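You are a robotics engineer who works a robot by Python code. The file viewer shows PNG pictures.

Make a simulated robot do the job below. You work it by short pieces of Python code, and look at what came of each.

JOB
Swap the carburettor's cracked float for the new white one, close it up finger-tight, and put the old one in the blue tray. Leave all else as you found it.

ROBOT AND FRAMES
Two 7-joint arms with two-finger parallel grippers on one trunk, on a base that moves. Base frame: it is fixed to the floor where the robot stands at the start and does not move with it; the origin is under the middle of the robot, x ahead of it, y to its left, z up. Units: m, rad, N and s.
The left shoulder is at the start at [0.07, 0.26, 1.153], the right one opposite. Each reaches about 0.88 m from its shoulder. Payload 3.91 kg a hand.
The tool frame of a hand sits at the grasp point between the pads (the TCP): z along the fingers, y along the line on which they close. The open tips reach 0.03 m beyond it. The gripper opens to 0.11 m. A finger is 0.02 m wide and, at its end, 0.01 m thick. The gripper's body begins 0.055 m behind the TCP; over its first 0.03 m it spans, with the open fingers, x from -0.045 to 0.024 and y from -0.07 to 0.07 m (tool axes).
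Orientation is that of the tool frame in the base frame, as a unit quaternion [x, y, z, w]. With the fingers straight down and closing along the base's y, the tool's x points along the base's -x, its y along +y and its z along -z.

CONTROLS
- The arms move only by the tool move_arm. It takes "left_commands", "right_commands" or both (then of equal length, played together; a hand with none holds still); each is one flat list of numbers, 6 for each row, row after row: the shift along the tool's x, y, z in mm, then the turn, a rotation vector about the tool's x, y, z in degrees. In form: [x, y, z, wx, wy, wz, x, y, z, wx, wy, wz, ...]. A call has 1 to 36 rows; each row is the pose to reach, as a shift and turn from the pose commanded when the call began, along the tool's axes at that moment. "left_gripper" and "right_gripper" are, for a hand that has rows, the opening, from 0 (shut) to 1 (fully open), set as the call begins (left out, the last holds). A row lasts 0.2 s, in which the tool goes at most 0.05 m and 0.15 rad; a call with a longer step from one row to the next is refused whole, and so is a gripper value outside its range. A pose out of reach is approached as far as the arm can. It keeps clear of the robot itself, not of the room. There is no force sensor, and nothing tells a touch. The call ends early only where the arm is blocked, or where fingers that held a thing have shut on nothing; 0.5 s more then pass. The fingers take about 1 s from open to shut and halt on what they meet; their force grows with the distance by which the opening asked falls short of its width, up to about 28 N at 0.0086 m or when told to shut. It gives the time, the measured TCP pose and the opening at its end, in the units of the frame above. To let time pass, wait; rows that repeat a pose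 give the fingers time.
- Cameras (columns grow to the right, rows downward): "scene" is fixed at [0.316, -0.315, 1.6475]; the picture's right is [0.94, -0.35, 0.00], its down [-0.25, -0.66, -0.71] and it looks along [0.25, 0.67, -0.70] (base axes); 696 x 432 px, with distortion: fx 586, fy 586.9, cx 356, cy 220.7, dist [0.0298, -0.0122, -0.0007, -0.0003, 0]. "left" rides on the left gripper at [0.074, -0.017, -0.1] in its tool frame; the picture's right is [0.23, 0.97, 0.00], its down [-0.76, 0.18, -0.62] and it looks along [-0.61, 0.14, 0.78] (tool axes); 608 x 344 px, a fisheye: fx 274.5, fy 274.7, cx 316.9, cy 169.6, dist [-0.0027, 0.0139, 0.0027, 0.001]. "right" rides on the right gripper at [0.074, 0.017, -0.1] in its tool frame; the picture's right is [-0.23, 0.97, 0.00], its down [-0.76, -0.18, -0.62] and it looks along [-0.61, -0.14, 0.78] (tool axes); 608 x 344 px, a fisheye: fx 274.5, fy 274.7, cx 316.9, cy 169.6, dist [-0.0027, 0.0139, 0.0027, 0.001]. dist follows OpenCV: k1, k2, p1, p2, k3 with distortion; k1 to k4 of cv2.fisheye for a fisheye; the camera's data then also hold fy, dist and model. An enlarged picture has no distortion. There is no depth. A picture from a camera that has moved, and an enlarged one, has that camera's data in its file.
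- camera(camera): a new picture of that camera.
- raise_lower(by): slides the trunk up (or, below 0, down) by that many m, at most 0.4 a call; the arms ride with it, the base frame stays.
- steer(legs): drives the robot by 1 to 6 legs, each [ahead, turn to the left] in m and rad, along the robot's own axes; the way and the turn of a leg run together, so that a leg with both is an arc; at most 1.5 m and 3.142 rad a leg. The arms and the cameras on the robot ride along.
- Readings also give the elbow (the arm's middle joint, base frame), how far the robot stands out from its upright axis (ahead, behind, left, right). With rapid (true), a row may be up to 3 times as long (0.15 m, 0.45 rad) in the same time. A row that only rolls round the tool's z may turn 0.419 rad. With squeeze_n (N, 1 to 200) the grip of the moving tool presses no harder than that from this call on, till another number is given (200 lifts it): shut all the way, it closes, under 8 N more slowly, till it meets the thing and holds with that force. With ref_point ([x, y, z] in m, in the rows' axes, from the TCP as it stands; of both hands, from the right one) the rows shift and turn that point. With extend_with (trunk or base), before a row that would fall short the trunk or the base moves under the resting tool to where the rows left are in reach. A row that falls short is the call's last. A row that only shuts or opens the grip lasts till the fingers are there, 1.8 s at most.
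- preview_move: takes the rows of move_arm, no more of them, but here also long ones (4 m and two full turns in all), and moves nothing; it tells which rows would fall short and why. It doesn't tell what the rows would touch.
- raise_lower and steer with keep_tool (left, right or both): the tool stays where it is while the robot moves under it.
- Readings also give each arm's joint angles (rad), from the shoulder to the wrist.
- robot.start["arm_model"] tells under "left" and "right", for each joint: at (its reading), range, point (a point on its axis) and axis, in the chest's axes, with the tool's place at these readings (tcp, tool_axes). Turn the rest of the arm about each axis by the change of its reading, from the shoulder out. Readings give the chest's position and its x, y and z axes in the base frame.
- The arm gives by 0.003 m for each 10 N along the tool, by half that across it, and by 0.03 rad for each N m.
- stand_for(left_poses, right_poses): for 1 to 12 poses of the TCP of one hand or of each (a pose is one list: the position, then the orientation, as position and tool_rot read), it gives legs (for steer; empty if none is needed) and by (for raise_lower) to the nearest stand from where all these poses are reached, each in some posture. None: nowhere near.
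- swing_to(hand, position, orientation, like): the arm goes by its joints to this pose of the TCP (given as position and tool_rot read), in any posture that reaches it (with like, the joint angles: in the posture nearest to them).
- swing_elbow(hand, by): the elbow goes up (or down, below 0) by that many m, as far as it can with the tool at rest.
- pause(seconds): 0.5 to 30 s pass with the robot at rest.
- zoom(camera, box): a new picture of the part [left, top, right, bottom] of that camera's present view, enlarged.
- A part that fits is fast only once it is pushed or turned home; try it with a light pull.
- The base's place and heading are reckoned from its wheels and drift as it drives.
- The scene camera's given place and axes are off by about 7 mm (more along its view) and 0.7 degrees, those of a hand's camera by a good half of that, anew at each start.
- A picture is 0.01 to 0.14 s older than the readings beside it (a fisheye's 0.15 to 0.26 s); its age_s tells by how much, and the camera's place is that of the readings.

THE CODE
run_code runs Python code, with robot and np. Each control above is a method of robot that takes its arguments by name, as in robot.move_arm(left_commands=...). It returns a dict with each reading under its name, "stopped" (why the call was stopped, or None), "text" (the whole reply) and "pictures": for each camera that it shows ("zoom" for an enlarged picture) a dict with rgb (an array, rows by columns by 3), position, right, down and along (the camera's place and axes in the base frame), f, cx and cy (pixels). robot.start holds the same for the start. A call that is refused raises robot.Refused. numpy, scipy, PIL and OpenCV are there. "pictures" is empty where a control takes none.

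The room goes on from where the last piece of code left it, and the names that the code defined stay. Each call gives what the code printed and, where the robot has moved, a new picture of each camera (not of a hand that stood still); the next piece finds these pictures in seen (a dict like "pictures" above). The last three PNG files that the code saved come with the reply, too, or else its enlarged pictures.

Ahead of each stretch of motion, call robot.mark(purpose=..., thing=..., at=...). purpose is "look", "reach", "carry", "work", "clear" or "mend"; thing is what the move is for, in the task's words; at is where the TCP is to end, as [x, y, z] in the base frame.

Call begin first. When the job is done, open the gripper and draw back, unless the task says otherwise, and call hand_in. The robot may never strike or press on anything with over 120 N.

Request:
begin()

```text
The code runs in /workdir/runs/start0.
time: 0.0
left_position: [0.5021, 0.3865, 1.1337]
left_tool_rot: [0.0, 1.0, 0.001, 0.0]
left_gripper_width: 0.1102
left_joint angles: [-0.532, 2.56, 0.562, 1.698, -1.194, 0.764, 2.398]
left_elbow: [0.2562, 0.4532, 1.4202]
right_position: [0.3683, -0.1161, 1.044]
right_tool_rot: [0.0, 1.0, 0.0, 0.0]
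right_gripper_width: 0.1101
right_joint angles: [2.012, 0.339, -1.47, 2.307, -1.459, 0.471, -2.697]
right_elbow: [0.3993, -0.357, 1.3131]
trunk travel left (down, up): [-0.663, 0.277]
robot x, y, heading: [0.0029, -0.0019, 0.001]
stands out: [0.557, 0.284, 0.537, 0.426]
chest position: [-0.0004, -0.0005, 1.1528]
chest axes: [[1.0, 0.0, -0.0002], [0.0, 1.0, -0.0001], [0.0002, 0.0001, 1.0]]
at 0 s; pictures: scene, right, left
```

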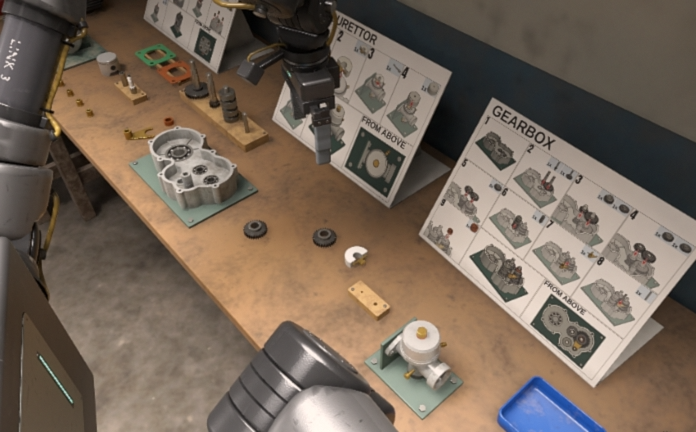

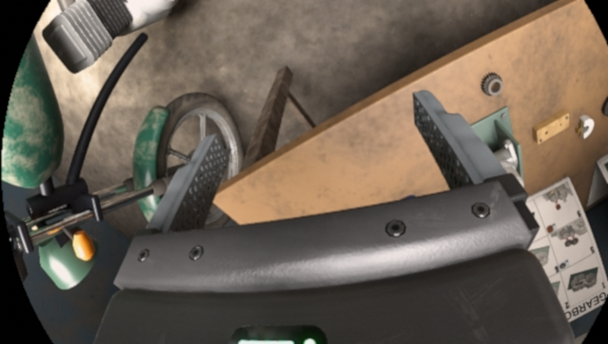

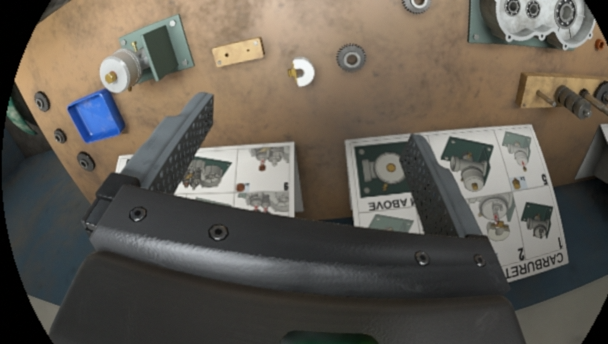

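```python
from PIL import Image
import cv2
def save(p, name):
    Image.fromarray(p['rgb']).save(name)
def Z(cam, box, name):
    r = robot.zoom(camera=cam, box=box)
    p = r['pictures']['zoom']
    save(p, name)
    return p
print(robot.start.keys())
for k,v in robot.start['pictures'].items():
    print(k, {a:b for a,b in v.items() if a!='rgb'})
z1=Z('scene',[350,300,480,420],'z1.png')
z2=Z('scene',[320,230,420,330],'z2.png')
z3=Z('scene',[265,10,465,210],'z3.png')
print(z1['rgb'].shape, {a:b for a,b in z1.items() if a!='rgb'})
print(robot.start['arm_model'])
```

```text
dict_keys(['stopped', 'text', 'time', 'left_position', 'left_tool_rot', 'left_gripper_width', 'left_joint angles', 'left_elbow', 'right_position', 'right_tool_rot', 'right_gripper_width', 'right_joint angles', 'right_elbow', 'trunk travel left (down, up)', 'robot x, y, heading', 'stands out', 'chest position', 'chest axes', 'pictures', 'arm_model'])
scene {'position': array([ 0.316 , -0.315 ,  1.6475]), 'right': array([ 0.935 , -0.3548,  0.    ]), 'down': array([-0.2488, -0.6558, -0.7128]), 'along': array([ 0.2529,  0.6664, -0.7014]), 'f': 586.0, 'cx': 356.0, 'cy': 220.7, 'fy': 586.9, 'dist': array([ 0.0298, -0.0122, -0.0007, -0.0003,  0.    ]), 'model': 'radial', 'age_s': 0.038}
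right {'position': array([ 0.2963, -0.0999,  1.1457]), 'right': array([ 0.2268,  0.9739, -0.0011]), 'down': array([ 0.7614, -0.1766,  0.6237]), 'along': array([ 0.6072, -0.1424, -0.7817]), 'f': 274.5, 'cx': 316.9, 'cy': 169.6, 'fy': 274.7, 'dist': array([-0.0027,  0.0139,  0.0027,  0.001 ]), 'model': 'fisheye', 'age_s': 0.226}
left {'position': array([0.4309, 0.3705, 1.2336]), 'right': array([-0.2275,  0.9738, -0.0019]), 'down': array([0.761 , 0.1789, 0.6237]), 'along': array([ 0.6077,  0.1404, -0.7816]), 'f': 274.5, 'cx': 316.9, 'cy': 169.6, 'fy': 274.7, 'dist': array([-0.0027,  0.0139,  0.0027,  0.001 ]), 'model': 'fisheye', 'age_s': 0.192}
(434, 696, 3) {'position': array([ 0.316 , -0.315 ,  1.6475]), 'right': array([ 0.935 , -0.3548,  0.    ]), 'down': array([-0.2488, -0.6558, -0.7128]), 'along': array([ 0.2529,  0.6664, -0.7014]), 'f': 2131.2, 'cx': 133.8, 'cy': -287.8, 'age_s': 0.038}
{'left': {'at': [-0.5318, 2.56005, 0.56269, 1.69821, -1.19293, 0.76428, 2.39878], 'range': [[-1.15192, 2.96706], [-0.40143, 2.56563], [-2.56563, 2.56563], [0.03491, 2.51327], [-1.46608, 1.46608], [-2.00713, 2.00713], [-3.00197, 3.00197]], 'point': [[0.0698, 0.1877, 0.0001], [0.0698, 0.26, 0.0001], [0.1179, 0.3224, 0.0819], [0.2573, 0.4541, 0.2672], [0.4633, 0.3504, 0.2269], [0.5029, 0.3867, 0.1709], [0.5029, 0.3867, 0.1159]], 'axis': [[0.0, -1.0, -0.0001], [0.862, 0.0, -0.5069], [-0.4236, -0.5493, -0.7203], [0.2243, 0.7068, -0.6709], [-0.5317, -0.4882, -0.6921], [-0.6764, 0.7366, 0.0], [-0.0001, 0.0, 1.0]], 'slides': [False, False, False, False, False, False, False], 'tcp': [0.5029, 0.3867, -0.0191], 'tool_axes': [[-1.0, -0.0001, -0.0001], [-0.0001, 1.0, 0.0], [0.0001, 0.0, -1.0]]}, 'right': {'at': [2.01219, 0.33912, -1.46957, 2.30715, -1.45997, 0.47211, -2.69636], 'range': [[-1.15192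, 2.96706], [-0.40143, 2.56563], [-2.56563, 2.56563], [0.03491, 2.51327], [-1.46608, 1.46608], [-2.00713, 2.00713], [-3.00197, 3.00197]], 'point': [[0.0698, -0.1879, 0.0001], [0.0698, -0.2603, 0.0001], [0.1666, -0.298, 0.0458], [0.4004, -0.3571, 0.1598], [0.3365, -0.132, 0.1511], [0.3683, -0.1168, 0.0821], [0.3683, -0.1167, 0.0271]], 'axis': [[0.0, -1.0, -0.0001], [0.4273, 0.0001, -0.9041], [0.8526, -0.3327, 0.4029], [-0.4555, -0.0954, 0.8851], [0.8037, 0.3835, 0.455], [-0.4309, 0.9024, 0.0005], [0.0001, 0.0006, -1.0]], 'slides': [False, False, False, False, False, False, False], 'tcp': [0.3683, -0.1167, -0.1079], 'tool_axes': [[-1.0, -0.0003, -0.0001], [-0.0003, 1.0, 0.0006], [0.0001, 0.0006, -1.0]]}}
at 0 s; pictures: z1.png, z2.png, z3.png
```

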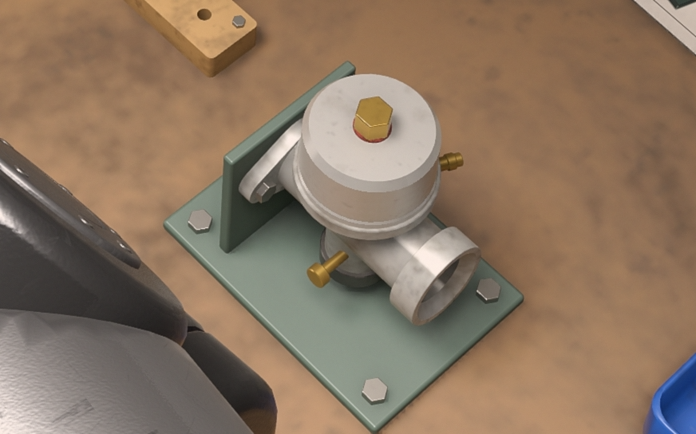

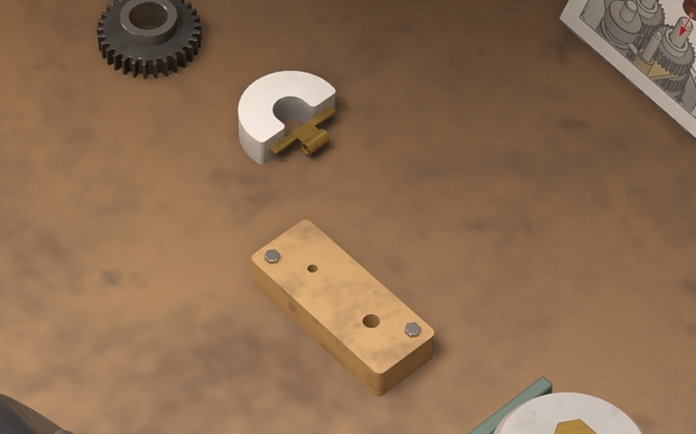

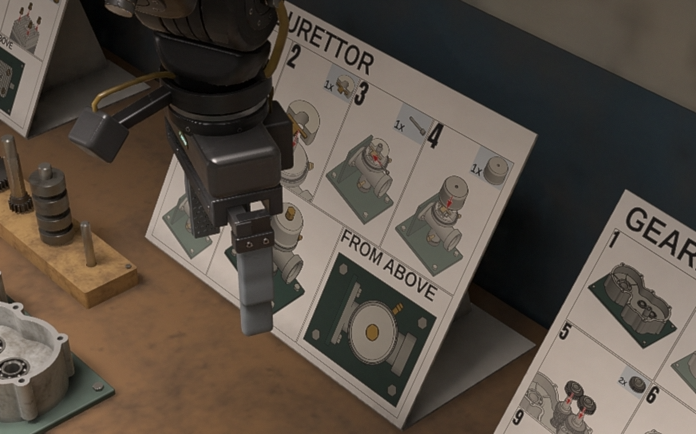

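```python
z1=Z('scene',[350,50,410,120],'z1.png')
z2=Z('left',[420,120,570,290],'z2.png')
z3=Z('left',[340,120,480,250],'z3.png')
```

```text
at 0 s; pictures: z1.png, z2.png, z3.png
```

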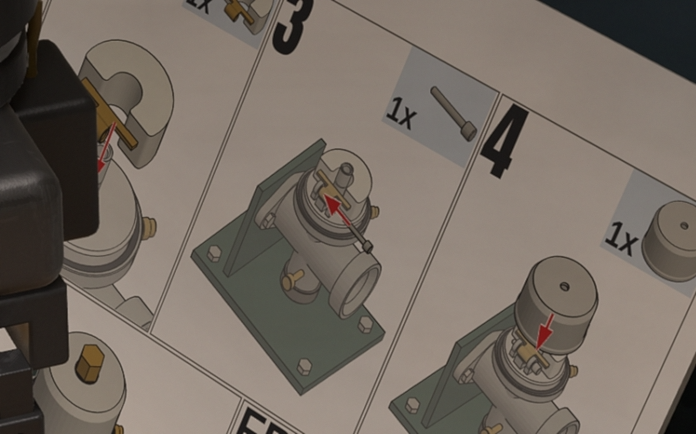

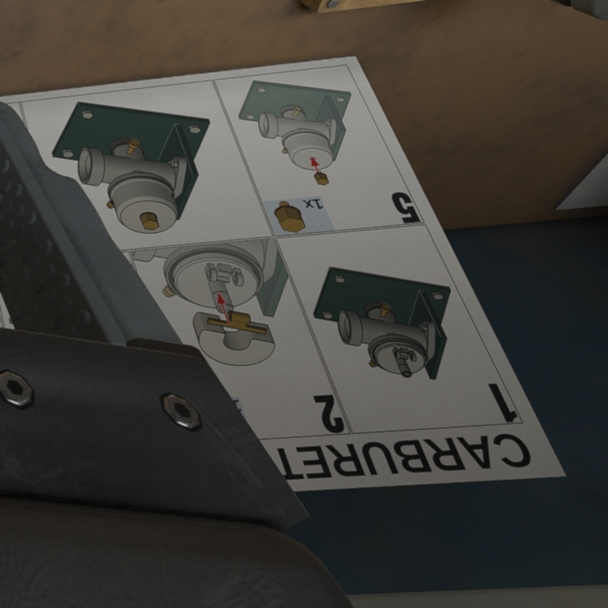

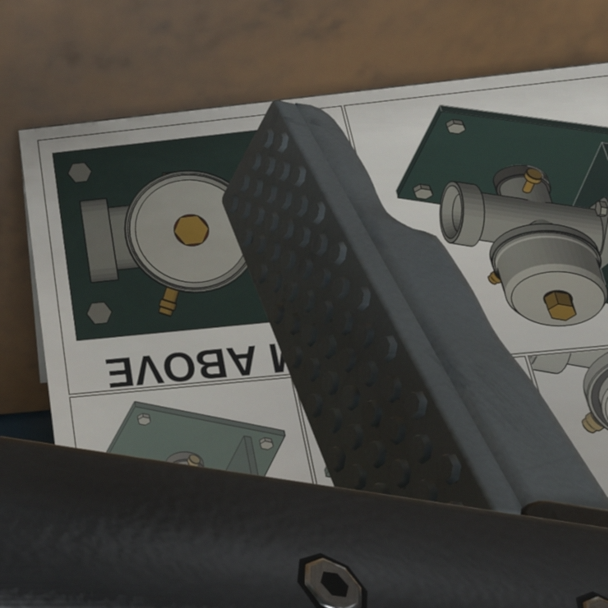

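```python
def Zr(cam, box, name, gain=1.6):
    p=Z(cam,box,name)
    im=np.clip(p['rgb'][::-1,::-1].astype(float)*gain,0,255).astype(np.uint8)
    Image.fromarray(im).resize((900,900*im.shape[0]//im.shape[1]),Image.LANCZOS).save(name)
    return p
z1=Zr('left',[472,192,522,242],'z1.png')
z2=Zr('left',[512,197,562,247],'z2.png')
z3=Zr('left',[495,130,555,195],'z3.png')
```

```text
at 0 s; pictures: z1.png, z2.png, z3.png
```

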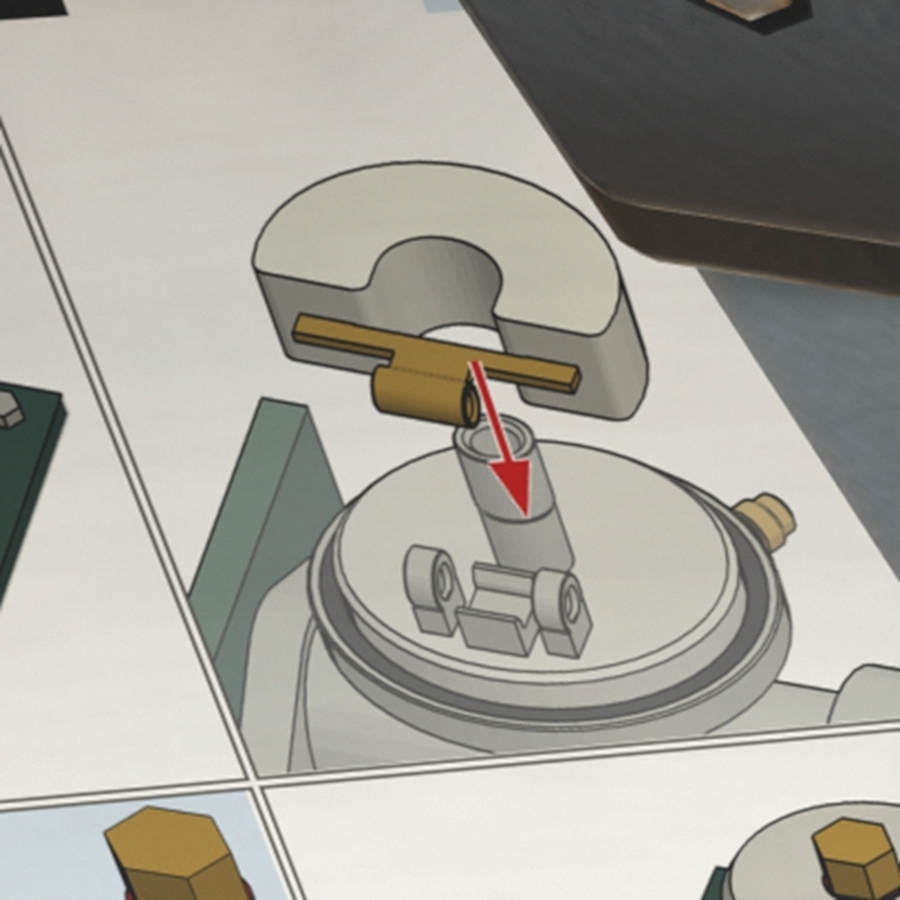

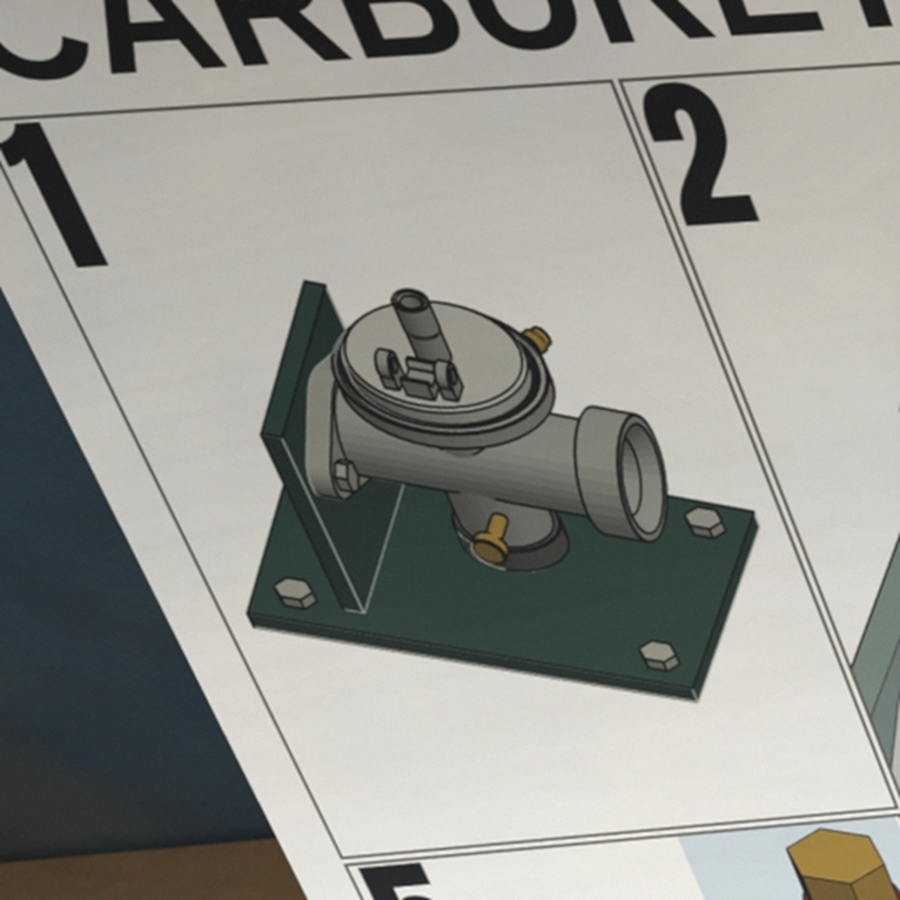

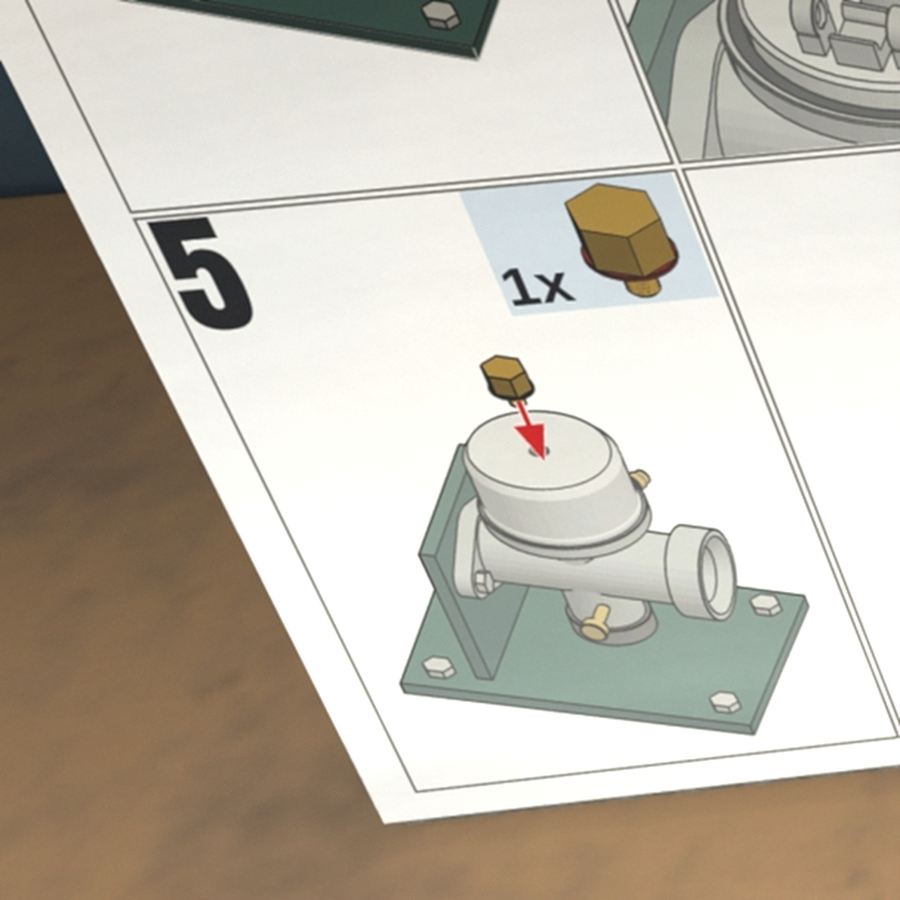

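```python
sA=Z('scene',[360,312,470,422],'z1.png')
lA=Z('left',[92,5,202,105],'z2.png')
sB=Z('scene',[355,65,395,105],'z3.png')
for p in (sA,lA): print(p['rgb'].shape, {a:b for a,b in p.items() if a!='rgb'})
```

```text
(434, 696, 3) {'position': array([ 0.316 , -0.315 ,  1.6475]), 'right': array([ 0.935 , -0.3548,  0.    ]), 'down': array([-0.2488, -0.6558, -0.7128]), 'along': array([ 0.2529,  0.6664, -0.7014]), 'f': 2326.7, 'cx': 114.0, 'cy': -361.7, 'age_s': 0.038}
(608, 608, 3) {'position': array([0.4309, 0.3705, 1.2336]), 'right': array([-0.2275,  0.9738, -0.0019]), 'down': array([0.761 , 0.1789, 0.6237]), 'along': array([ 0.6077,  0.1404, -0.7816]), 'f': 756.5, 'cx': 951.1, 'cy': 748.2, 'age_s': 0.192}
at 0 s; pictures: z1.png, z2.png, z3.png
```

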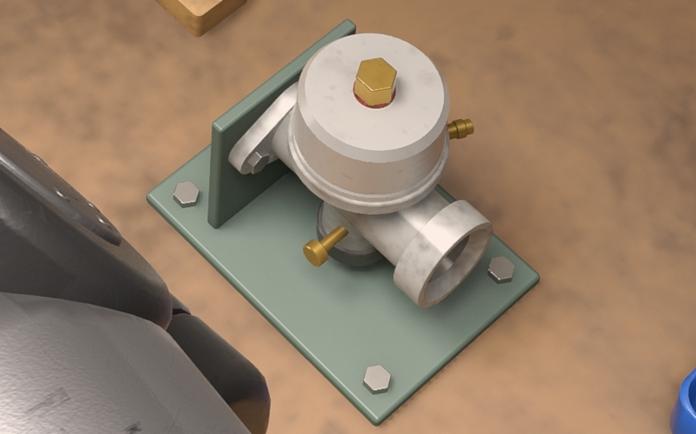

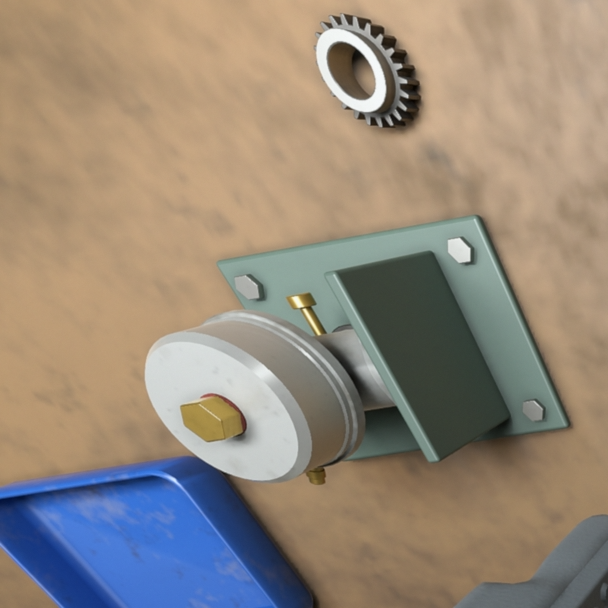

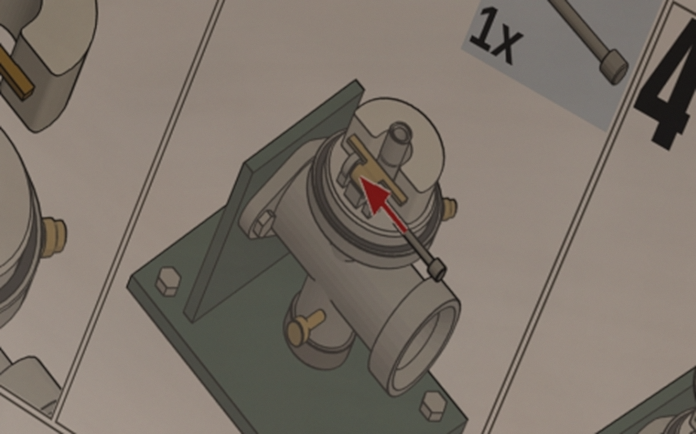

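```python
sC=Z('scene',[330,240,400,322],'z1.png')
lC=Z('left',[205,10,325,110],'z2.png')
rC=Z('right',[525,90,605,165],'z3.png')
for p in (sC,lC,rC): print(p['rgb'].shape, {a:b for a,b in p.items() if a!='rgb'})
```

```text
(434, 696, 3) {'position': array([ 0.316 , -0.315 ,  1.6475]), 'right': array([ 0.935 , -0.3548,  0.    ]), 'down': array([-0.2488, -0.6558, -0.7128]), 'along': array([ 0.2529,  0.6664, -0.7014]), 'f': 3107.7, 'cx': 300.1, 'cy': -102.2, 'age_s': 0.038}
(608, 608, 3) {'position': array([0.4309, 0.3705, 1.2336]), 'right': array([-0.2275,  0.9738, -0.0019]), 'down': array([0.761 , 0.1789, 0.6237]), 'along': array([ 0.6077,  0.1404, -0.7816]), 'f': 1158.0, 'cx': 569.3, 'cy': 837.1, 'age_s': 0.192}
(608, 608, 3) {'position': array([ 0.2963, -0.0999,  1.1457]), 'right': array([ 0.2268,  0.9739, -0.0011]), 'down': array([ 0.7614, -0.1766,  0.6237]), 'along': array([ 0.6072, -0.1424, -0.7817]), 'f': 753.8, 'cx': -710.2, 'cy': 493.6, 'age_s': 0.226}
at 0 s; pictures: z1.png, z2.png, z3.png
```

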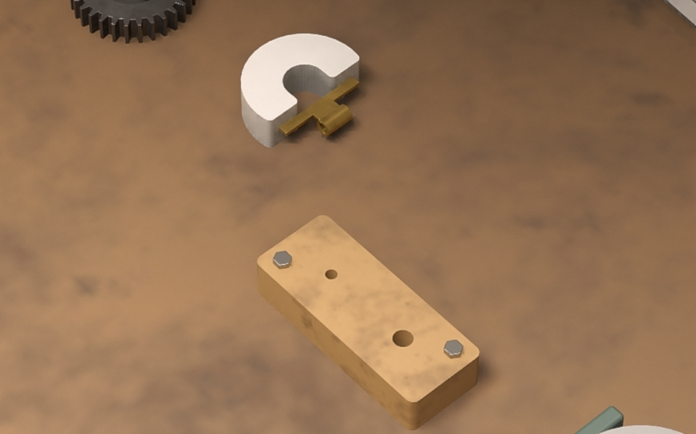

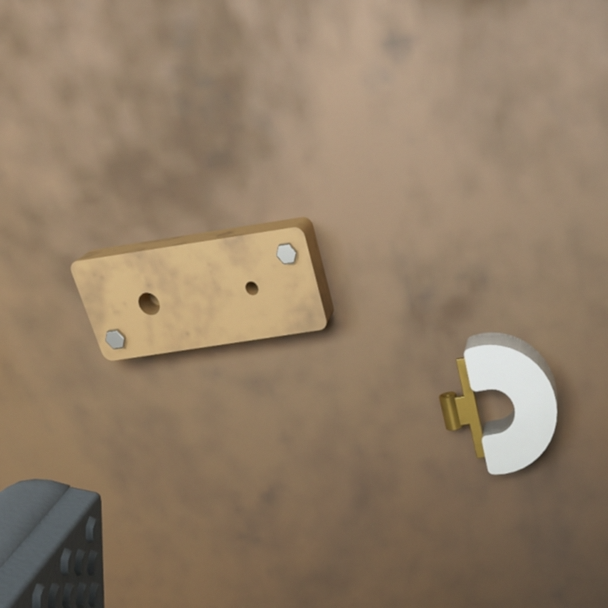

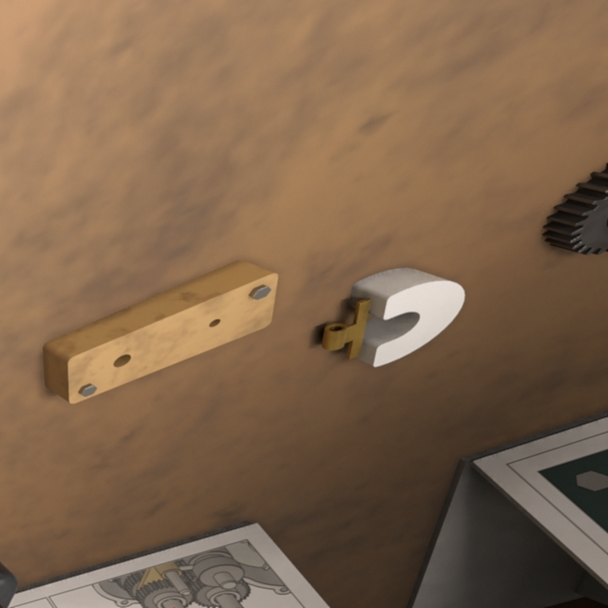

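```python
from scipy.spatial.transform import Rotation as Rot
from scipy.optimize import least_squares
np.set_printoptions(precision=4, suppress=True, linewidth=160)
def normxy(p,u,v):
    if p.get('model')=='fisheye':
        K=np.array([[p['f'],0,p['cx']],[0,p['fy'],p['cy']],[0,0,1.]])
        return cv2.fisheye.undistortPoints(np.array([[[u,v]]],float),K,np.array(p['dist'],float)).ravel()
    if p.get('model')=='radial':
        K=np.array([[p['f'],0,p['cx']],[0,p['fy'],p['cy']],[0,0,1.]])
        return cv2.undistortPoints(np.array([[[u,v]]],float),K,np.array(p['dist'],float)).ravel()
    return np.array([(u-p['cx'])/p['f'],(v-p['cy'])/p['f']])
def ray(p,u,v):
    x,y=normxy(p,u,v)
    d=p['right']*x+p['down']*y+p['along']
    return np.array(p['position']),d/np.linalg.norm(d)
def tri(*obs):
    A=np.zeros((3,3));b=np.zeros(3);rs=[]
    for p,u,v in obs:
        o,d=ray(p,u,v);M=np.eye(3)-np.outer(d,d);A+=M;b+=M@o;rs.append((o,M))
    X=np.linalg.solve(A,b)
    return X,np.array([np.linalg.norm(M@(X-o))*1000 for o,M in rs])
def onz(p,u,v,z):
    o,d=ray(p,u,v);return o+d*(z-o[2])/d[2]
print('bolt top',tri((sA,376.5,74),(lA,203,421)))
print('plate bolt NL',tri((sA,186,192),(lA,458,250)))
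print('plate bolt NR',tri((sA,377,377),(lA,246,287)))
print('plate c NL',tri((sA,147,198),(lA,478,216)))
print('plate c NR',tri((sA,377,422),(lA,218,263)))
print('wall near top L',tri((sA,212,123),(lA,335,272)))
print('big hole',tri((sC,402.5,338),(lC,149,303),(rC,122.5,360.5)))
print('small hole',tri((sC,331,274),(lC,251.5,288),(rC,214.5,323)))
print('blk bolt1',tri((sC,282,258),(lC,286.5,253.5),(rC,261,293)))
print('blk bolt2',tri((sC,453.5,347.5),(lC,115,340),(rC,88,390)))
print('float bar1',tri((sC,283,130),(lC,461,358),(rC,366,299)))
print('float bar2',tri((sC,356,82),(lC,481,457),(rC,354,358)))
```

```text
bolt top (array([0.5782, 0.1136, 0.9351]), array([3.6605, 3.6605]))
plate bolt NL (array([0.5231, 0.1581, 0.8216]), array([3.9205, 3.9205]))
plate bolt NR (array([0.5615, 0.0574, 0.8201]), array([3.6567, 3.6567]))
plate c NL (array([0.5088, 0.1655, 0.8143]), array([4.0341, 4.0341]))
plate c NR (array([0.5555, 0.0434, 0.8142]), array([3.5606, 3.5606]))
wall near top L (array([0.5271, 0.1444, 0.8882]), array([3.592, 3.592]))
big hole (array([0.5655, 0.2578, 0.8199]), array([7.8079, 3.6875, 4.7639]))
small hole (array([0.5529, 0.2911, 0.8201]), array([7.9291, 3.7385, 4.8208]))
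blk bolt1 (array([0.5393, 0.3019, 0.822 ]), array([8.0122, 3.7703, 4.8884]))
blk bolt2 (array([0.5795, 0.2472, 0.8212]), array([7.7895, 3.5053, 4.9439]))
float bar1 (array([0.5617, 0.3629, 0.8125]), array([8.7355, 4.1617, 5.1202]))
float bar2 (array([0.5952, 0.3758, 0.8125]), array([7.727 , 4.3374, 3.7861]))
at 0 s; pictures: none, as the robot has not moved
```

```python
S0=robot.start['pictures']['scene'];L0=robot.start['pictures']['left'];R0=robot.start['pictures']['right']
print('edge',onz(S0,259,350,.805),onz(S0,60,125,.805), onz(R0,216,187,.805),onz(R0,560,0,.805))
print('tray',onz(S0,535,377,.83),onz(S0,499,412,.83),onz(S0,604,428,.83))
print('tray L',[onz(L0,u,v,.83) for u,v in [(68,105),(106,91),(123,132),(82,144)]])
print('card gear',onz(S0,420,235,.805),onz(S0,594,387,.805))
print('card carb',onz(S0,272,119,.805),onz(S0,389,208,.805))
print('gear near',onz(R0,492,85,.81),onz(lA,360,72,.815))
print('gears',onz(S0,255,229,.815),onz(S0,324,237,.815))
print('card top', tri((S0,492,97),(L0,297,228)))
def qyaw(deg):
    return (Rot.from_euler('z',deg,degrees=True)*Rot.from_quat([0,1,0,0]))
def pose(p,deg): return list(p)+list(qyaw(deg).as_quat())
print(robot.stand_for(left_poses=[pose([.575,.11,.94],20),pose([.57,.375,.83],20),pose([.66,-.05,.85],20)],right_poses=[pose([.575,.11,.94],20),pose([.56,.085,.92],110)])['text'])
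print(robot.stand_for(left_poses=[pose([.575,.11,.94],20),pose([.57,.375,.83],20)],right_poses=[pose([.575,.11,.94],20),pose([.56,.085,.92],110)])['text'])
lT=Z('left',[25,70,145,180],'z1.png')
rT=Z('right',[400,20,608,200],'z2.png')
sT=Z('scene',[470,340,640,432],'z3.png')
```

```text
edge [0.3589 0.2552 0.805 ] [0.0639 1.0506 0.805 ] [ 0.5589 -0.3439  0.805 ] [0.3356 0.2505 0.805 ]
tray [0.7487 0.0379 0.83  ] [0.666  0.0067 0.83  ] [ 0.7959 -0.0683  0.83  ]
tray L [array([ 0.6951, -0.11  ,  0.83  ]), array([0.6513, 0.0131, 0.83  ]), array([0.7398, 0.0399, 0.83  ]), array([ 0.7949, -0.0981,  0.83  ])]
card gear [0.725 0.402 0.805] [0.8392 0.0008 0.805 ]
card carb [0.5523 0.8954 0.805 ] [0.6979 0.4963 0.805 ]
gear near [0.4615 0.1225 0.81  ] [0.4638 0.1263 0.815 ]
gears [0.4194 0.5254 0.815 ] [0.541  0.4556 0.815 ]
card top (array([0.8145, 0.4274, 1.0143]), array([74.3343, 74.3343]))
legs: [[0.15, 0.0]]
by: 0.0
legs: [[0.0, 0.785], [0.1061, 0.0], [0.0, -0.785]]
by: 0.0
at 0 s; pictures: scene, z1.png, z2.png, z3.png
```

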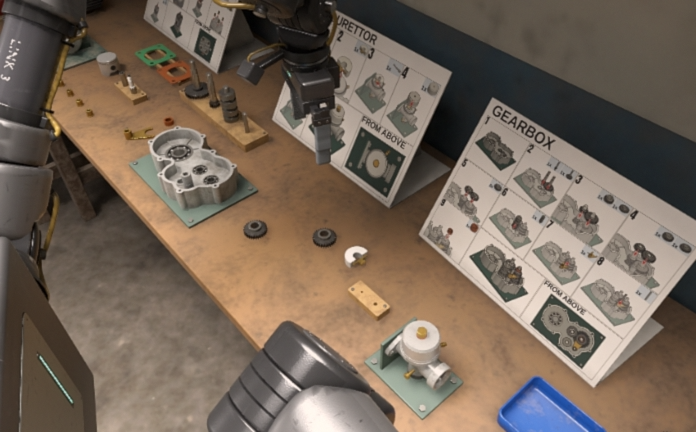

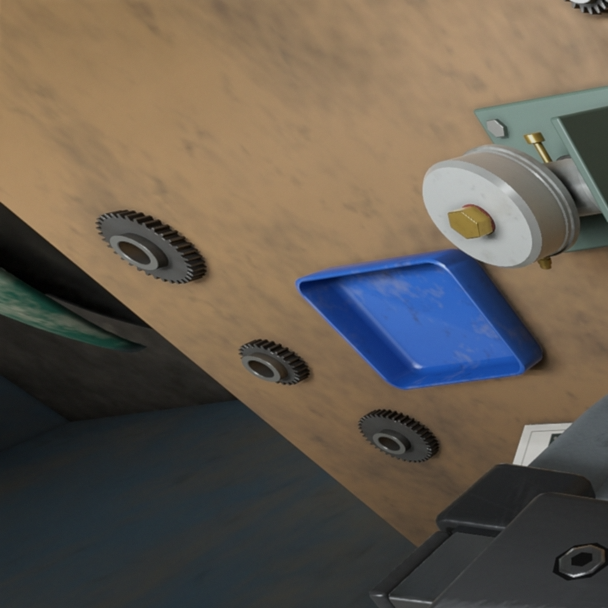

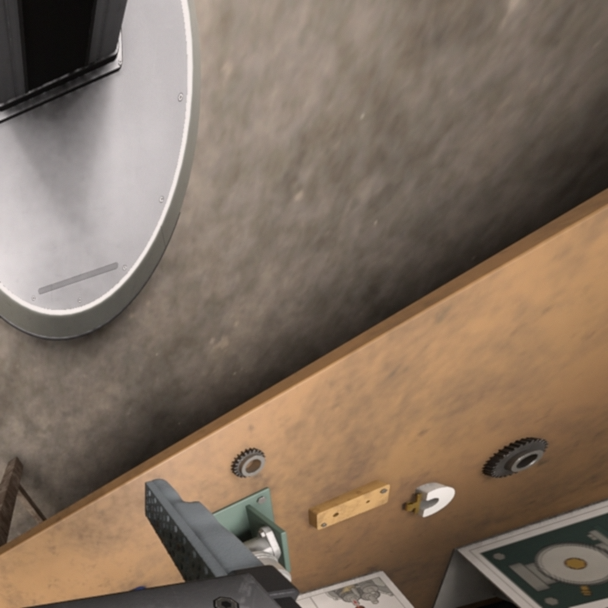

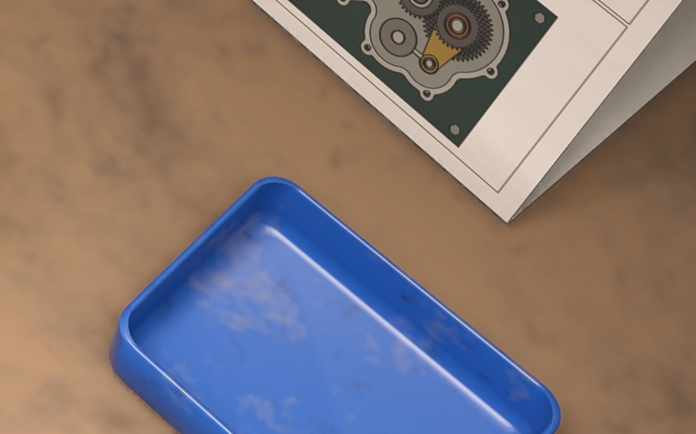

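```python
AM=robot.start['arm_model']
def fk(hand,q,full=False):
    m=AM[hand];R=np.eye(3);t=np.zeros(3);pts=[]
    for i in range(7):
        a=np.array(m['axis'][i],float);a/=np.linalg.norm(a);p=np.array(m['point'][i])
        pts.append(R@p+t)
        Ri=Rot.from_rotvec(a*(q[i]-m['at'][i])).as_matrix();ti=p-Ri@p
        t=R@ti+t;R=R@Ri
    out=(R@np.array(m['tcp'])+t,R@np.array(m['tool_axes']).T)
    return out+(np.array(pts),) if full else out
def ik(hand,p,Rm,q0,chest=np.array([0,0,1.1528]),head=0.,w=0.003):
    Rb=Rot.from_euler('z',head).as_matrix()
    p=Rb.T@(np.array(p)-chest);Rm=Rb.T@Rm
    rg=np.array(AM[hand]['range'])
    def f(q):
        P,Rr=fk(hand,q)
        return np.r_[(P-p)*5,Rot.from_matrix(Rr@Rm.T).as_rotvec(),w*(q-q0)]
    s=least_squares(f,np.clip(q0,rg[:,0]+.01,rg[:,1]-.01),bounds=(rg[:,0],rg[:,1]))
    return s.x,np.linalg.norm(s.fun[:3])/5*1000
for dx,dy,hd,dz in [(0,0,0,0),(.12,0,0,0),(.15,0,0,0),(.13,.02,.25,0)]:
    print('base',dx,dy,hd,dz)
    for hand,P,yw in [('left',[.575,.11,.95],21),('left',[.57,.375,.84],111),('left',[.71,-.01,.845],21),('left',[.565,.258,.86],21),('right',[.575,.11,.93],21),('right',[.565,.085,.92],111),('right',[.565,.085,.92],-69),('right',[.55,-.05,.85],21)]:
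        q,e=ik(hand,P,qyaw(yw).as_matrix(),np.array(AM[hand]['at']),np.array([dx,dy,1.1528+dz]),hd)
        print('  ',hand,P,yw,q.round(2),round(e,1))
for n,(u,v,z) in dict(c1=(465,348,.82),c2=(490,474,.82),back=(557,410,.82),inner=(514,412,.82),s1=(448,394,.812),s2=(455,430,.812)).items(): print(n,onz(lC,u,v,z))
z=Z('left',[280,50,324,94],'z1.png')
z=Z('scene',[338,240,376,274],'z2.png')
z=Z('right',[568,108,602,142],'z3.png')
```

```text
base 0 0 0 0
   left [0.575, 0.11, 0.95] 21 [-1.15  2.57  1.11  1.8  -0.92  0.28  3.  ] 73.2
   left [0.57, 0.375, 0.84] 111 [-1.15  2.57  0.61  0.97 -1.47  1.    3.  ] 159.9
   left [0.71, -0.01, 0.845] 21 [-1.15  2.57  0.86  1.82 -0.42  0.07  3.  ] 221.1
   left [0.565, 0.258, 0.86] 21 [-1.15  2.57  0.75  1.76 -0.79  0.23  3.  ] 32.4
   right [0.575, 0.11, 0.93] 21 [ 2.1  -0.4  -2.57  1.24 -0.29  0.73 -3.  ] 15.9
   right [0.565, 0.085, 0.92] 111 [ 1.96 -0.4  -2.33  2.37 -1.47 -1.11 -3.  ] 145.8
   right [0.565, 0.085, 0.92] -69 [ 1.79 -0.36 -1.99  0.86 -1.32  0.48 -2.26] 0.0
   right [0.55, -0.05, 0.85] 21 [ 2.06 -0.22 -2.57  1.67 -0.5   0.29 -3.  ] 27.9
base 0.12 0 0 0
   left [0.575, 0.11, 0.95] 21 [-1.15  2.57  1.15  1.98 -1.01  0.36  3.  ] 67.6
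   left [0.57, 0.375, 0.84] 111 [-1.15  2.53  0.44  1.12 -1.47  1.16  3.  ] 147.5
   left [0.71, -0.01, 0.845] 21 [-1.15  2.57  0.85  1.98 -0.43  0.03  3.  ] 175.6
   left [0.565, 0.258, 0.86] 21 [-1.15  2.47  0.76  2.04 -0.85  0.15  3.  ] 26.7
   right [0.575, 0.11, 0.93] 21 [ 2.19 -0.4  -2.29  1.56 -0.55  0.56 -3.  ] 3.3
   right [0.565, 0.085, 0.92] 111 [ 1.98 -0.4  -2.03  2.51 -1.47 -0.79 -3.  ] 107.5
   right [0.565, 0.085, 0.92] -69 [ 1.75 -0.21 -1.69  1.5  -1.42  0.19 -1.79] 0.0
   right [0.55, -0.05, 0.85] 21 [ 2.14 -0.25 -2.57  1.99 -0.38  0.15 -3.  ] 5.3
base 0.15 0 0 0
   left [0.575, 0.11, 0.95] 21 [-1.15  2.57  1.15  2.02 -1.02  0.38  3.  ] 70.6
   left [0.57, 0.375, 0.84] 111 [-1.15  2.44  0.48  1.18 -1.47  1.11  3.  ] 147.4
   left [0.71, -0.01, 0.845] 21 [-1.15  2.57  0.84  2.02 -0.43  0.02  3.  ] 166.7
   left [0.565, 0.258, 0.86] 21 [-1.15  2.4   0.75  2.14 -0.83  0.08  3.  ] 29.8
   right [0.575, 0.11, 0.93] 21 [ 2.18 -0.4  -2.2   1.62 -0.67  0.51 -3.  ] 0.0
   right [0.565, 0.085, 0.92] 111 [ 1.96 -0.4  -1.94  2.51 -1.47 -0.68 -3.  ] 94.8
   right [0.565, 0.085, 0.92] -69 [ 1.75 -0.21 -1.67  1.62 -1.43  0.17 -1.67] 0.0
   right [0.55, -0.05, 0.85] 21 [ 2.16 -0.26 -2.57  2.07 -0.34  0.1  -3.  ] 0.4
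base 0.13 0.02 0.25 0
   left [0.575, 0.11, 0.95] 21 [-1.15  2.57  1.13  2.15 -0.66  0.13  3.  ] 116.0
   left [0.57, 0.375, 0.84] 111 [-1.15  2.57  0.8   1.28 -1.38  0.91  3.  ] 177.8
   left [0.71, -0.01, 0.845] 21 [-1.15  2.57  0.95  2.11 -0.35 -0.02  3.  ] 282.1
   left [0.565, 0.258, 0.86] 21 [-1.15  2.57  0.85  2.09 -0.68  0.06  3.  ] 66.6
   right [0.575, 0.11, 0.93] 21 [ 2.    0.01 -2.02  1.86 -1.03  0.3  -3.  ] 0.0
   right [0.565, 0.085, 0.92] 111 [ 1.95 -0.4  -2.17  2.51 -1.47 -0.64 -3.  ] 66.6
   right [0.565, 0.085, 0.92] -69 [ 1.72  0.13 -1.65  1.92 -1.46  0.12 -1.47] 0.0
   right [0.55, -0.05, 0.85] 21 [ 2.09  0.13 -2.57  2.28 -0.56 -0.08 -3.  ] 0.2
c1 [0.5523 0.3614 0.82  ]
c2 [0.5937 0.378  0.82  ]
back [0.5656 0.3967 0.82  ]
inner [0.5697 0.3821 0.82  ]
s1 [0.5716 0.3581 0.812 ]
s2 [0.5837 0.3627 0.812 ]
at 0 s; pictures: z1.png, z2.png, z3.png
```

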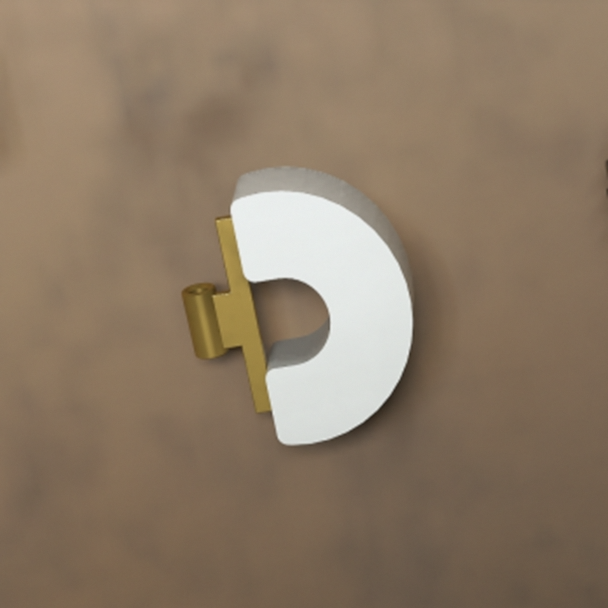

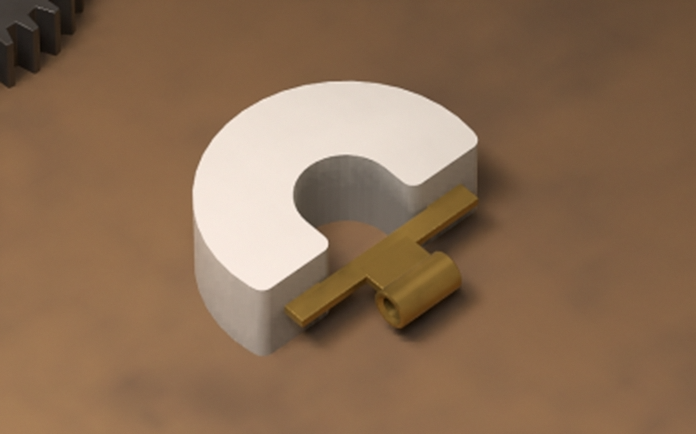

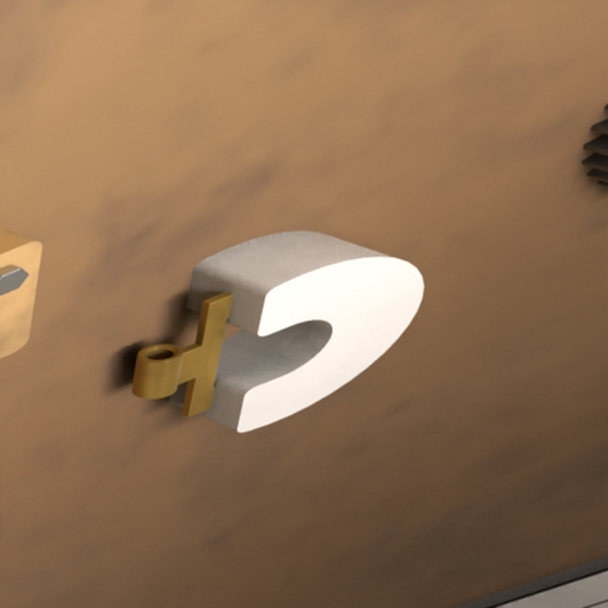

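```python
def scan(hand,P,chest,hd):
    q0=np.array(AM[hand]['at']);q0[6]=0; 
    res={}
    qs,e=ik(hand,P,qyaw(-170).as_matrix(),q0,chest,hd)
    if e>1: return ('no',round(e,1))
    lim=[]
    for sg in (1,-1):
        q=qs;y=-170
        while abs(y+170)<260:
            q2,e=ik(hand,P,qyaw(y+sg*10).as_matrix(),q,chest,hd)
            if e>1 or abs(q2[6])>2.99: break
            q=q2;y+=sg*10
        lim.append(y)
    return lim,qs.round(2)
for dx,dy,hd,dz in [(.12,0,0,0),(.15,0,0,0),(.15,0,0,-.08),(.15,.02,.25,0)]:
    print('base',dx,dy,hd,dz)
    for hand,P in [('left',[.575,.11,.95]),('left',[.57,.375,.84]),('left',[.71,-.01,.845]),('left',[.565,.258,.86]),('right',[.575,.11,.93]),('right',[.565,.258,.86]),('right',[.55,-.05,.85]),('right',[.71,-.01,.845])]:
        print('  ',hand,P,scan(hand,P,np.array([dx,dy,1.1528+dz]),hd))
```

```text
base 0.12 0 0 0
   left [0.575, 0.11, 0.95] ('no', np.float64(45.1))
   left [0.57, 0.375, 0.84] ([10, -320], array([-1.07,  2.4 ,  0.51,  2.03, -0.79,  0.05, -0.29]))
   left [0.71, -0.01, 0.845] ('no', np.float64(176.8))
   left [0.565, 0.258, 0.86] ('no', np.float64(4.7))
   right [0.575, 0.11, 0.93] ([10, -340], array([ 1.84, -0.29, -1.8 ,  1.39, -1.31,  0.31, -0.05]))
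   right [0.565, 0.258, 0.86] ('no', np.float64(41.1))
   right [0.55, -0.05, 0.85] ([0, -340], array([ 1.63,  0.13, -1.79,  1.91, -1.35, -0.02,  0.04]))
   right [0.71, -0.01, 0.845] ([-10, -380], array([ 1.7 , -0.13, -2.09,  1.09, -1.14,  0.36, -0.48]))
base 0.15 0 0 0
   left [0.575, 0.11, 0.95] ('no', np.float64(42.8))
   left [0.57, 0.375, 0.84] ([10, -320], array([-1.05,  2.36,  0.5 ,  2.13, -0.81, -0.02, -0.26]))
   left [0.71, -0.01, 0.845] ('no', np.float64(168.5))
   left [0.565, 0.258, 0.86] ('no', np.float64(2.0))
   right [0.575, 0.11, 0.93] ([10, -340], array([ 1.83, -0.29, -1.75,  1.51, -1.33,  0.27,  0.06]))
   right [0.565, 0.258, 0.86] ('no', np.float64(40.2))
   right [0.55, -0.05, 0.85] ([10, -330], array([ 1.62,  0.12, -1.77,  2.02, -1.37, -0.04,  0.15]))
   right [0.71, -0.01, 0.845] ([0, -370], array([ 1.69, -0.07, -1.99,  1.25, -1.19,  0.25, -0.4 ]))
base 0.15 0 0 -0.08
   left [0.575, 0.11, 0.95] ('no', np.float64(34.6))
   left [0.57, 0.375, 0.84] ([10, -320], array([-0.82,  2.34,  0.52,  2.19, -0.93,  0.16, -0.22]))
   left [0.71, -0.01, 0.845] ('no', np.float64(134.1))
   left [0.565, 0.258, 0.86] ([-10, -350], array([-0.93,  2.57,  0.81,  2.29, -0.96,  0.17,  0.17]))
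   right [0.575, 0.11, 0.93] ([10, -340], array([ 1.99, -0.27, -1.67,  1.49, -1.39,  0.42,  0.03]))
   right [0.565, 0.258, 0.86] ('no', np.float64(39.6))
   right [0.55, -0.05, 0.85] ([10, -320], array([ 1.77,  0.13, -1.66,  2.08, -1.42,  0.15,  0.21]))
   right [0.71, -0.01, 0.845] ([-10, -360], array([ 1.83, -0.05, -1.93,  1.3 , -1.28,  0.35, -0.39]))
base 0.15 0.02 0.25 0
   left [0.575, 0.11, 0.95] ('no', np.float64(111.3))
   left [0.57, 0.375, 0.84] ('no', np.float64(26.2))
   left [0.71, -0.01, 0.845] ('no', np.float64(275.4))
   left [0.565, 0.258, 0.86] ('no', np.float64(62.5))
   right [0.575, 0.11, 0.93] ([20, -320], array([ 1.78,  0.06, -1.69,  1.88, -1.41,  0.17,  0.32]))
   right [0.565, 0.258, 0.86] ([10, -330], array([ 1.7 , -0.37, -1.88,  1.25, -1.27,  0.22,  0.13]))
   right [0.55, -0.05, 0.85] ([20, -310], array([ 1.58,  0.43, -1.75,  2.34, -1.44, -0.11,  0.4 ]))
   right [0.71, -0.01, 0.845] ([-10, -350], array([ 1.65,  0.37, -1.87,  1.65, -1.3 ,  0.06, -0.22]))
at 0 s; pictures: none, as the robot has not moved
```

```python
print('trestle foot',onz(R0,285,70,0))
chest=np.array([.12,0,1.1528])
qL=np.array([1.7,0.2,1.7,1.8,1.2,0.1,0.])
def scan2(hand,P,chest,q0,y0):
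    qs,e=ik(hand,P,qyaw(y0).as_matrix(),q0,chest,0)
    if e>1: return ('no',round(e,1))
    lim=[]
    for sg in (1,-1):
        q=qs;y=y0
        while abs(y-y0)<260:
            q2,e=ik(hand,P,qyaw(y+sg*10).as_matrix(),q,chest,0)
            if e>1 or abs(q2[6])>2.99: break
            q=q2;y+=sg*10
        lim.append(y)
    return lim,qs.round(2)
for P in [[.575,.11,.95],[.57,.375,.84],[.715,-.025,.845],[.565,.258,.86]]:
    print(P,scan2('left',P,chest,qL,170))
qs,e=ik('left',[.5021,.3865,1.1337],qyaw(0).as_matrix(),np.array(AM['left']['at']),chest)
print('start keep',qs,e)
rng=np.random.default_rng(0);rg=np.array(AM['left']['range'])
def pathdev(qa,qb):
    Ps=[];tl=[]
    for t in np.linspace(0,1,31):
        P,Rr=fk('left',qa+(qb-qa)*t);Ps.append(P);tl.append(np.degrees(np.arccos(np.clip(-Rr[2,2],-1,1))))
    Ps=np.array(Ps);a,b=Ps[0],Ps[-1];d=b-a
    s=np.clip((Ps-a)@d/max(d@d,1e-9),0,1)
    return np.linalg.norm(Ps-a-s[:,None]*d,axis=1).max(),min(a[2],b[2])-Ps[:,2].min(),max(tl)
for tgt,yw in [([.56,.13,1.07],21),([.55,.25,1.08],60)]:
    out=[]
    for i in range(60):
        q,e=ik('left',tgt,qyaw(yw).as_matrix(),rng.uniform(rg[:,0],rg[:,1]),chest,w=.0005)
        if e<.5 and q[1]<1.5 and Rot.from_matrix(fk('left',q)[1]@qyaw(yw).as_matrix().T).magnitude()<.01: out.append((pathdev(qs,q),pathdev(np.array(AM['left']['at']),q),q))
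    out.sort(key=lambda x:x[0][0])
    print(tgt)
    for o in out[:10]: print(np.round(o[0],2),np.round(o[1],2),o[2].round(2))
```

```text
trestle foot [ 0.6214 -0.318   0.    ]
[0.575, 0.11, 0.95] ('no', np.float64(58.8))
[0.57, 0.375, 0.84] ([350, 10], array([ 1.66, -0.37,  1.89,  1.99,  1.27, -0.04, -0.21]))
[0.715, -0.025, 0.845] ('no', np.float64(6.9))
[0.565, 0.258, 0.86] ('no', np.float64(5.0))
start keep [-0.2532  2.3577  0.5801  2.1579 -1.2416  0.724   2.6207] 0.001195849279311628
[0.56, 0.13, 1.07]
[ 0.08  0.03 61.72] [ 0.2   0.07 63.24] [ 2.57  0.16 -2.39  2.07 -0.61  0.63 -2.55]
[ 0.11  0.05 46.3 ] [ 0.22  0.09 48.43] [ 2.1   0.37 -1.64  2.02 -1.47  0.5  -2.68]
[ 0.11  0.05 46.3 ] [ 0.22  0.09 48.43] [ 2.1   0.37 -1.64  2.02 -1.47  0.5  -2.68]
[ 0.11  0.05 46.3 ] [ 0.22  0.09 48.43] [ 2.1   0.37 -1.64  2.02 -1.47  0.5  -2.68]
[0.55, 0.25, 1.08]
[ 0.1   0.06 54.96] [ 0.22  0.09 56.38] [ 2.68  0.41 -2.57  2.17 -0.72  0.61 -2.15]
[ 0.1   0.06 50.73] [ 0.22  0.09 52.42] [ 2.59  0.5  -2.38  2.16 -0.93  0.6  -2.17]
[ 0.1   0.06 47.4 ] [ 0.22  0.09 49.32] [ 2.49  0.57 -2.21  2.16 -1.1   0.58 -2.19]
[ 0.11  0.06 45.64] [ 0.22  0.08 47.65] [ 2.44  0.6  -2.11  2.16 -1.19  0.57 -2.19]
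[ 0.11  0.06 43.58] [ 0.23  0.08 45.69] [ 2.36  0.63 -1.99  2.15 -1.29  0.56 -2.2 ]
[ 0.11  0.06 40.27] [ 0.23  0.08 42.55] [ 2.23  0.67 -1.78  2.14 -1.47  0.54 -2.21]
at 0 s; pictures: none, as the robot has not moved
```

```python
qL=np.array([1.9,0.2,-1.8,1.8,-1.2,0.3,0.])
for P in [[.575,.11,.95],[.57,.375,.84],[.715,-.025,.845],[.565,.258,.86]]:
    print(P,scan2('left',P,chest,qL,170))
for P in [[.565,.085,.92],[.575,.11,.93],[.56,-.06,.85]]:
    print(P,scan2('right',P,chest,qL,-170))
sB=Z('scene',[400,315,445,355],'z1.png')
lB=Z('left',[94,54,140,100],'z2.png')
```

```text
[0.575, 0.11, 0.95] ([340, 0], array([ 1.93,  0.29, -1.86,  2.01, -1.26,  0.24, -0.04]))
[0.57, 0.375, 0.84] ([380, 40], array([ 1.8 ,  0.92, -2.12,  2.  , -1.19, -0.02, -0.71]))
[0.715, -0.025, 0.845] ([380, 10], array([ 1.73, -0.26, -2.24,  0.98, -1.03,  0.51, -0.41]))
[0.565, 0.258, 0.86] ([360, 20], array([ 1.8 ,  0.65, -2.03,  2.11, -1.21, -0.01, -0.33]))
[0.565, 0.085, 0.92] ([10, -340], array([ 1.86, -0.23, -1.85,  1.54, -1.23,  0.29,  0.04]))
[0.575, 0.11, 0.93] ([10, -340], array([ 1.89, -0.3 , -1.87,  1.41, -1.23,  0.36, -0.01]))
[0.56, -0.06, 0.85] ([0, -340], array([ 1.73,  0.12, -1.94,  1.91, -1.19,  0.04,  0.02]))
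at 0 s; pictures: z1.png, z2.png
```

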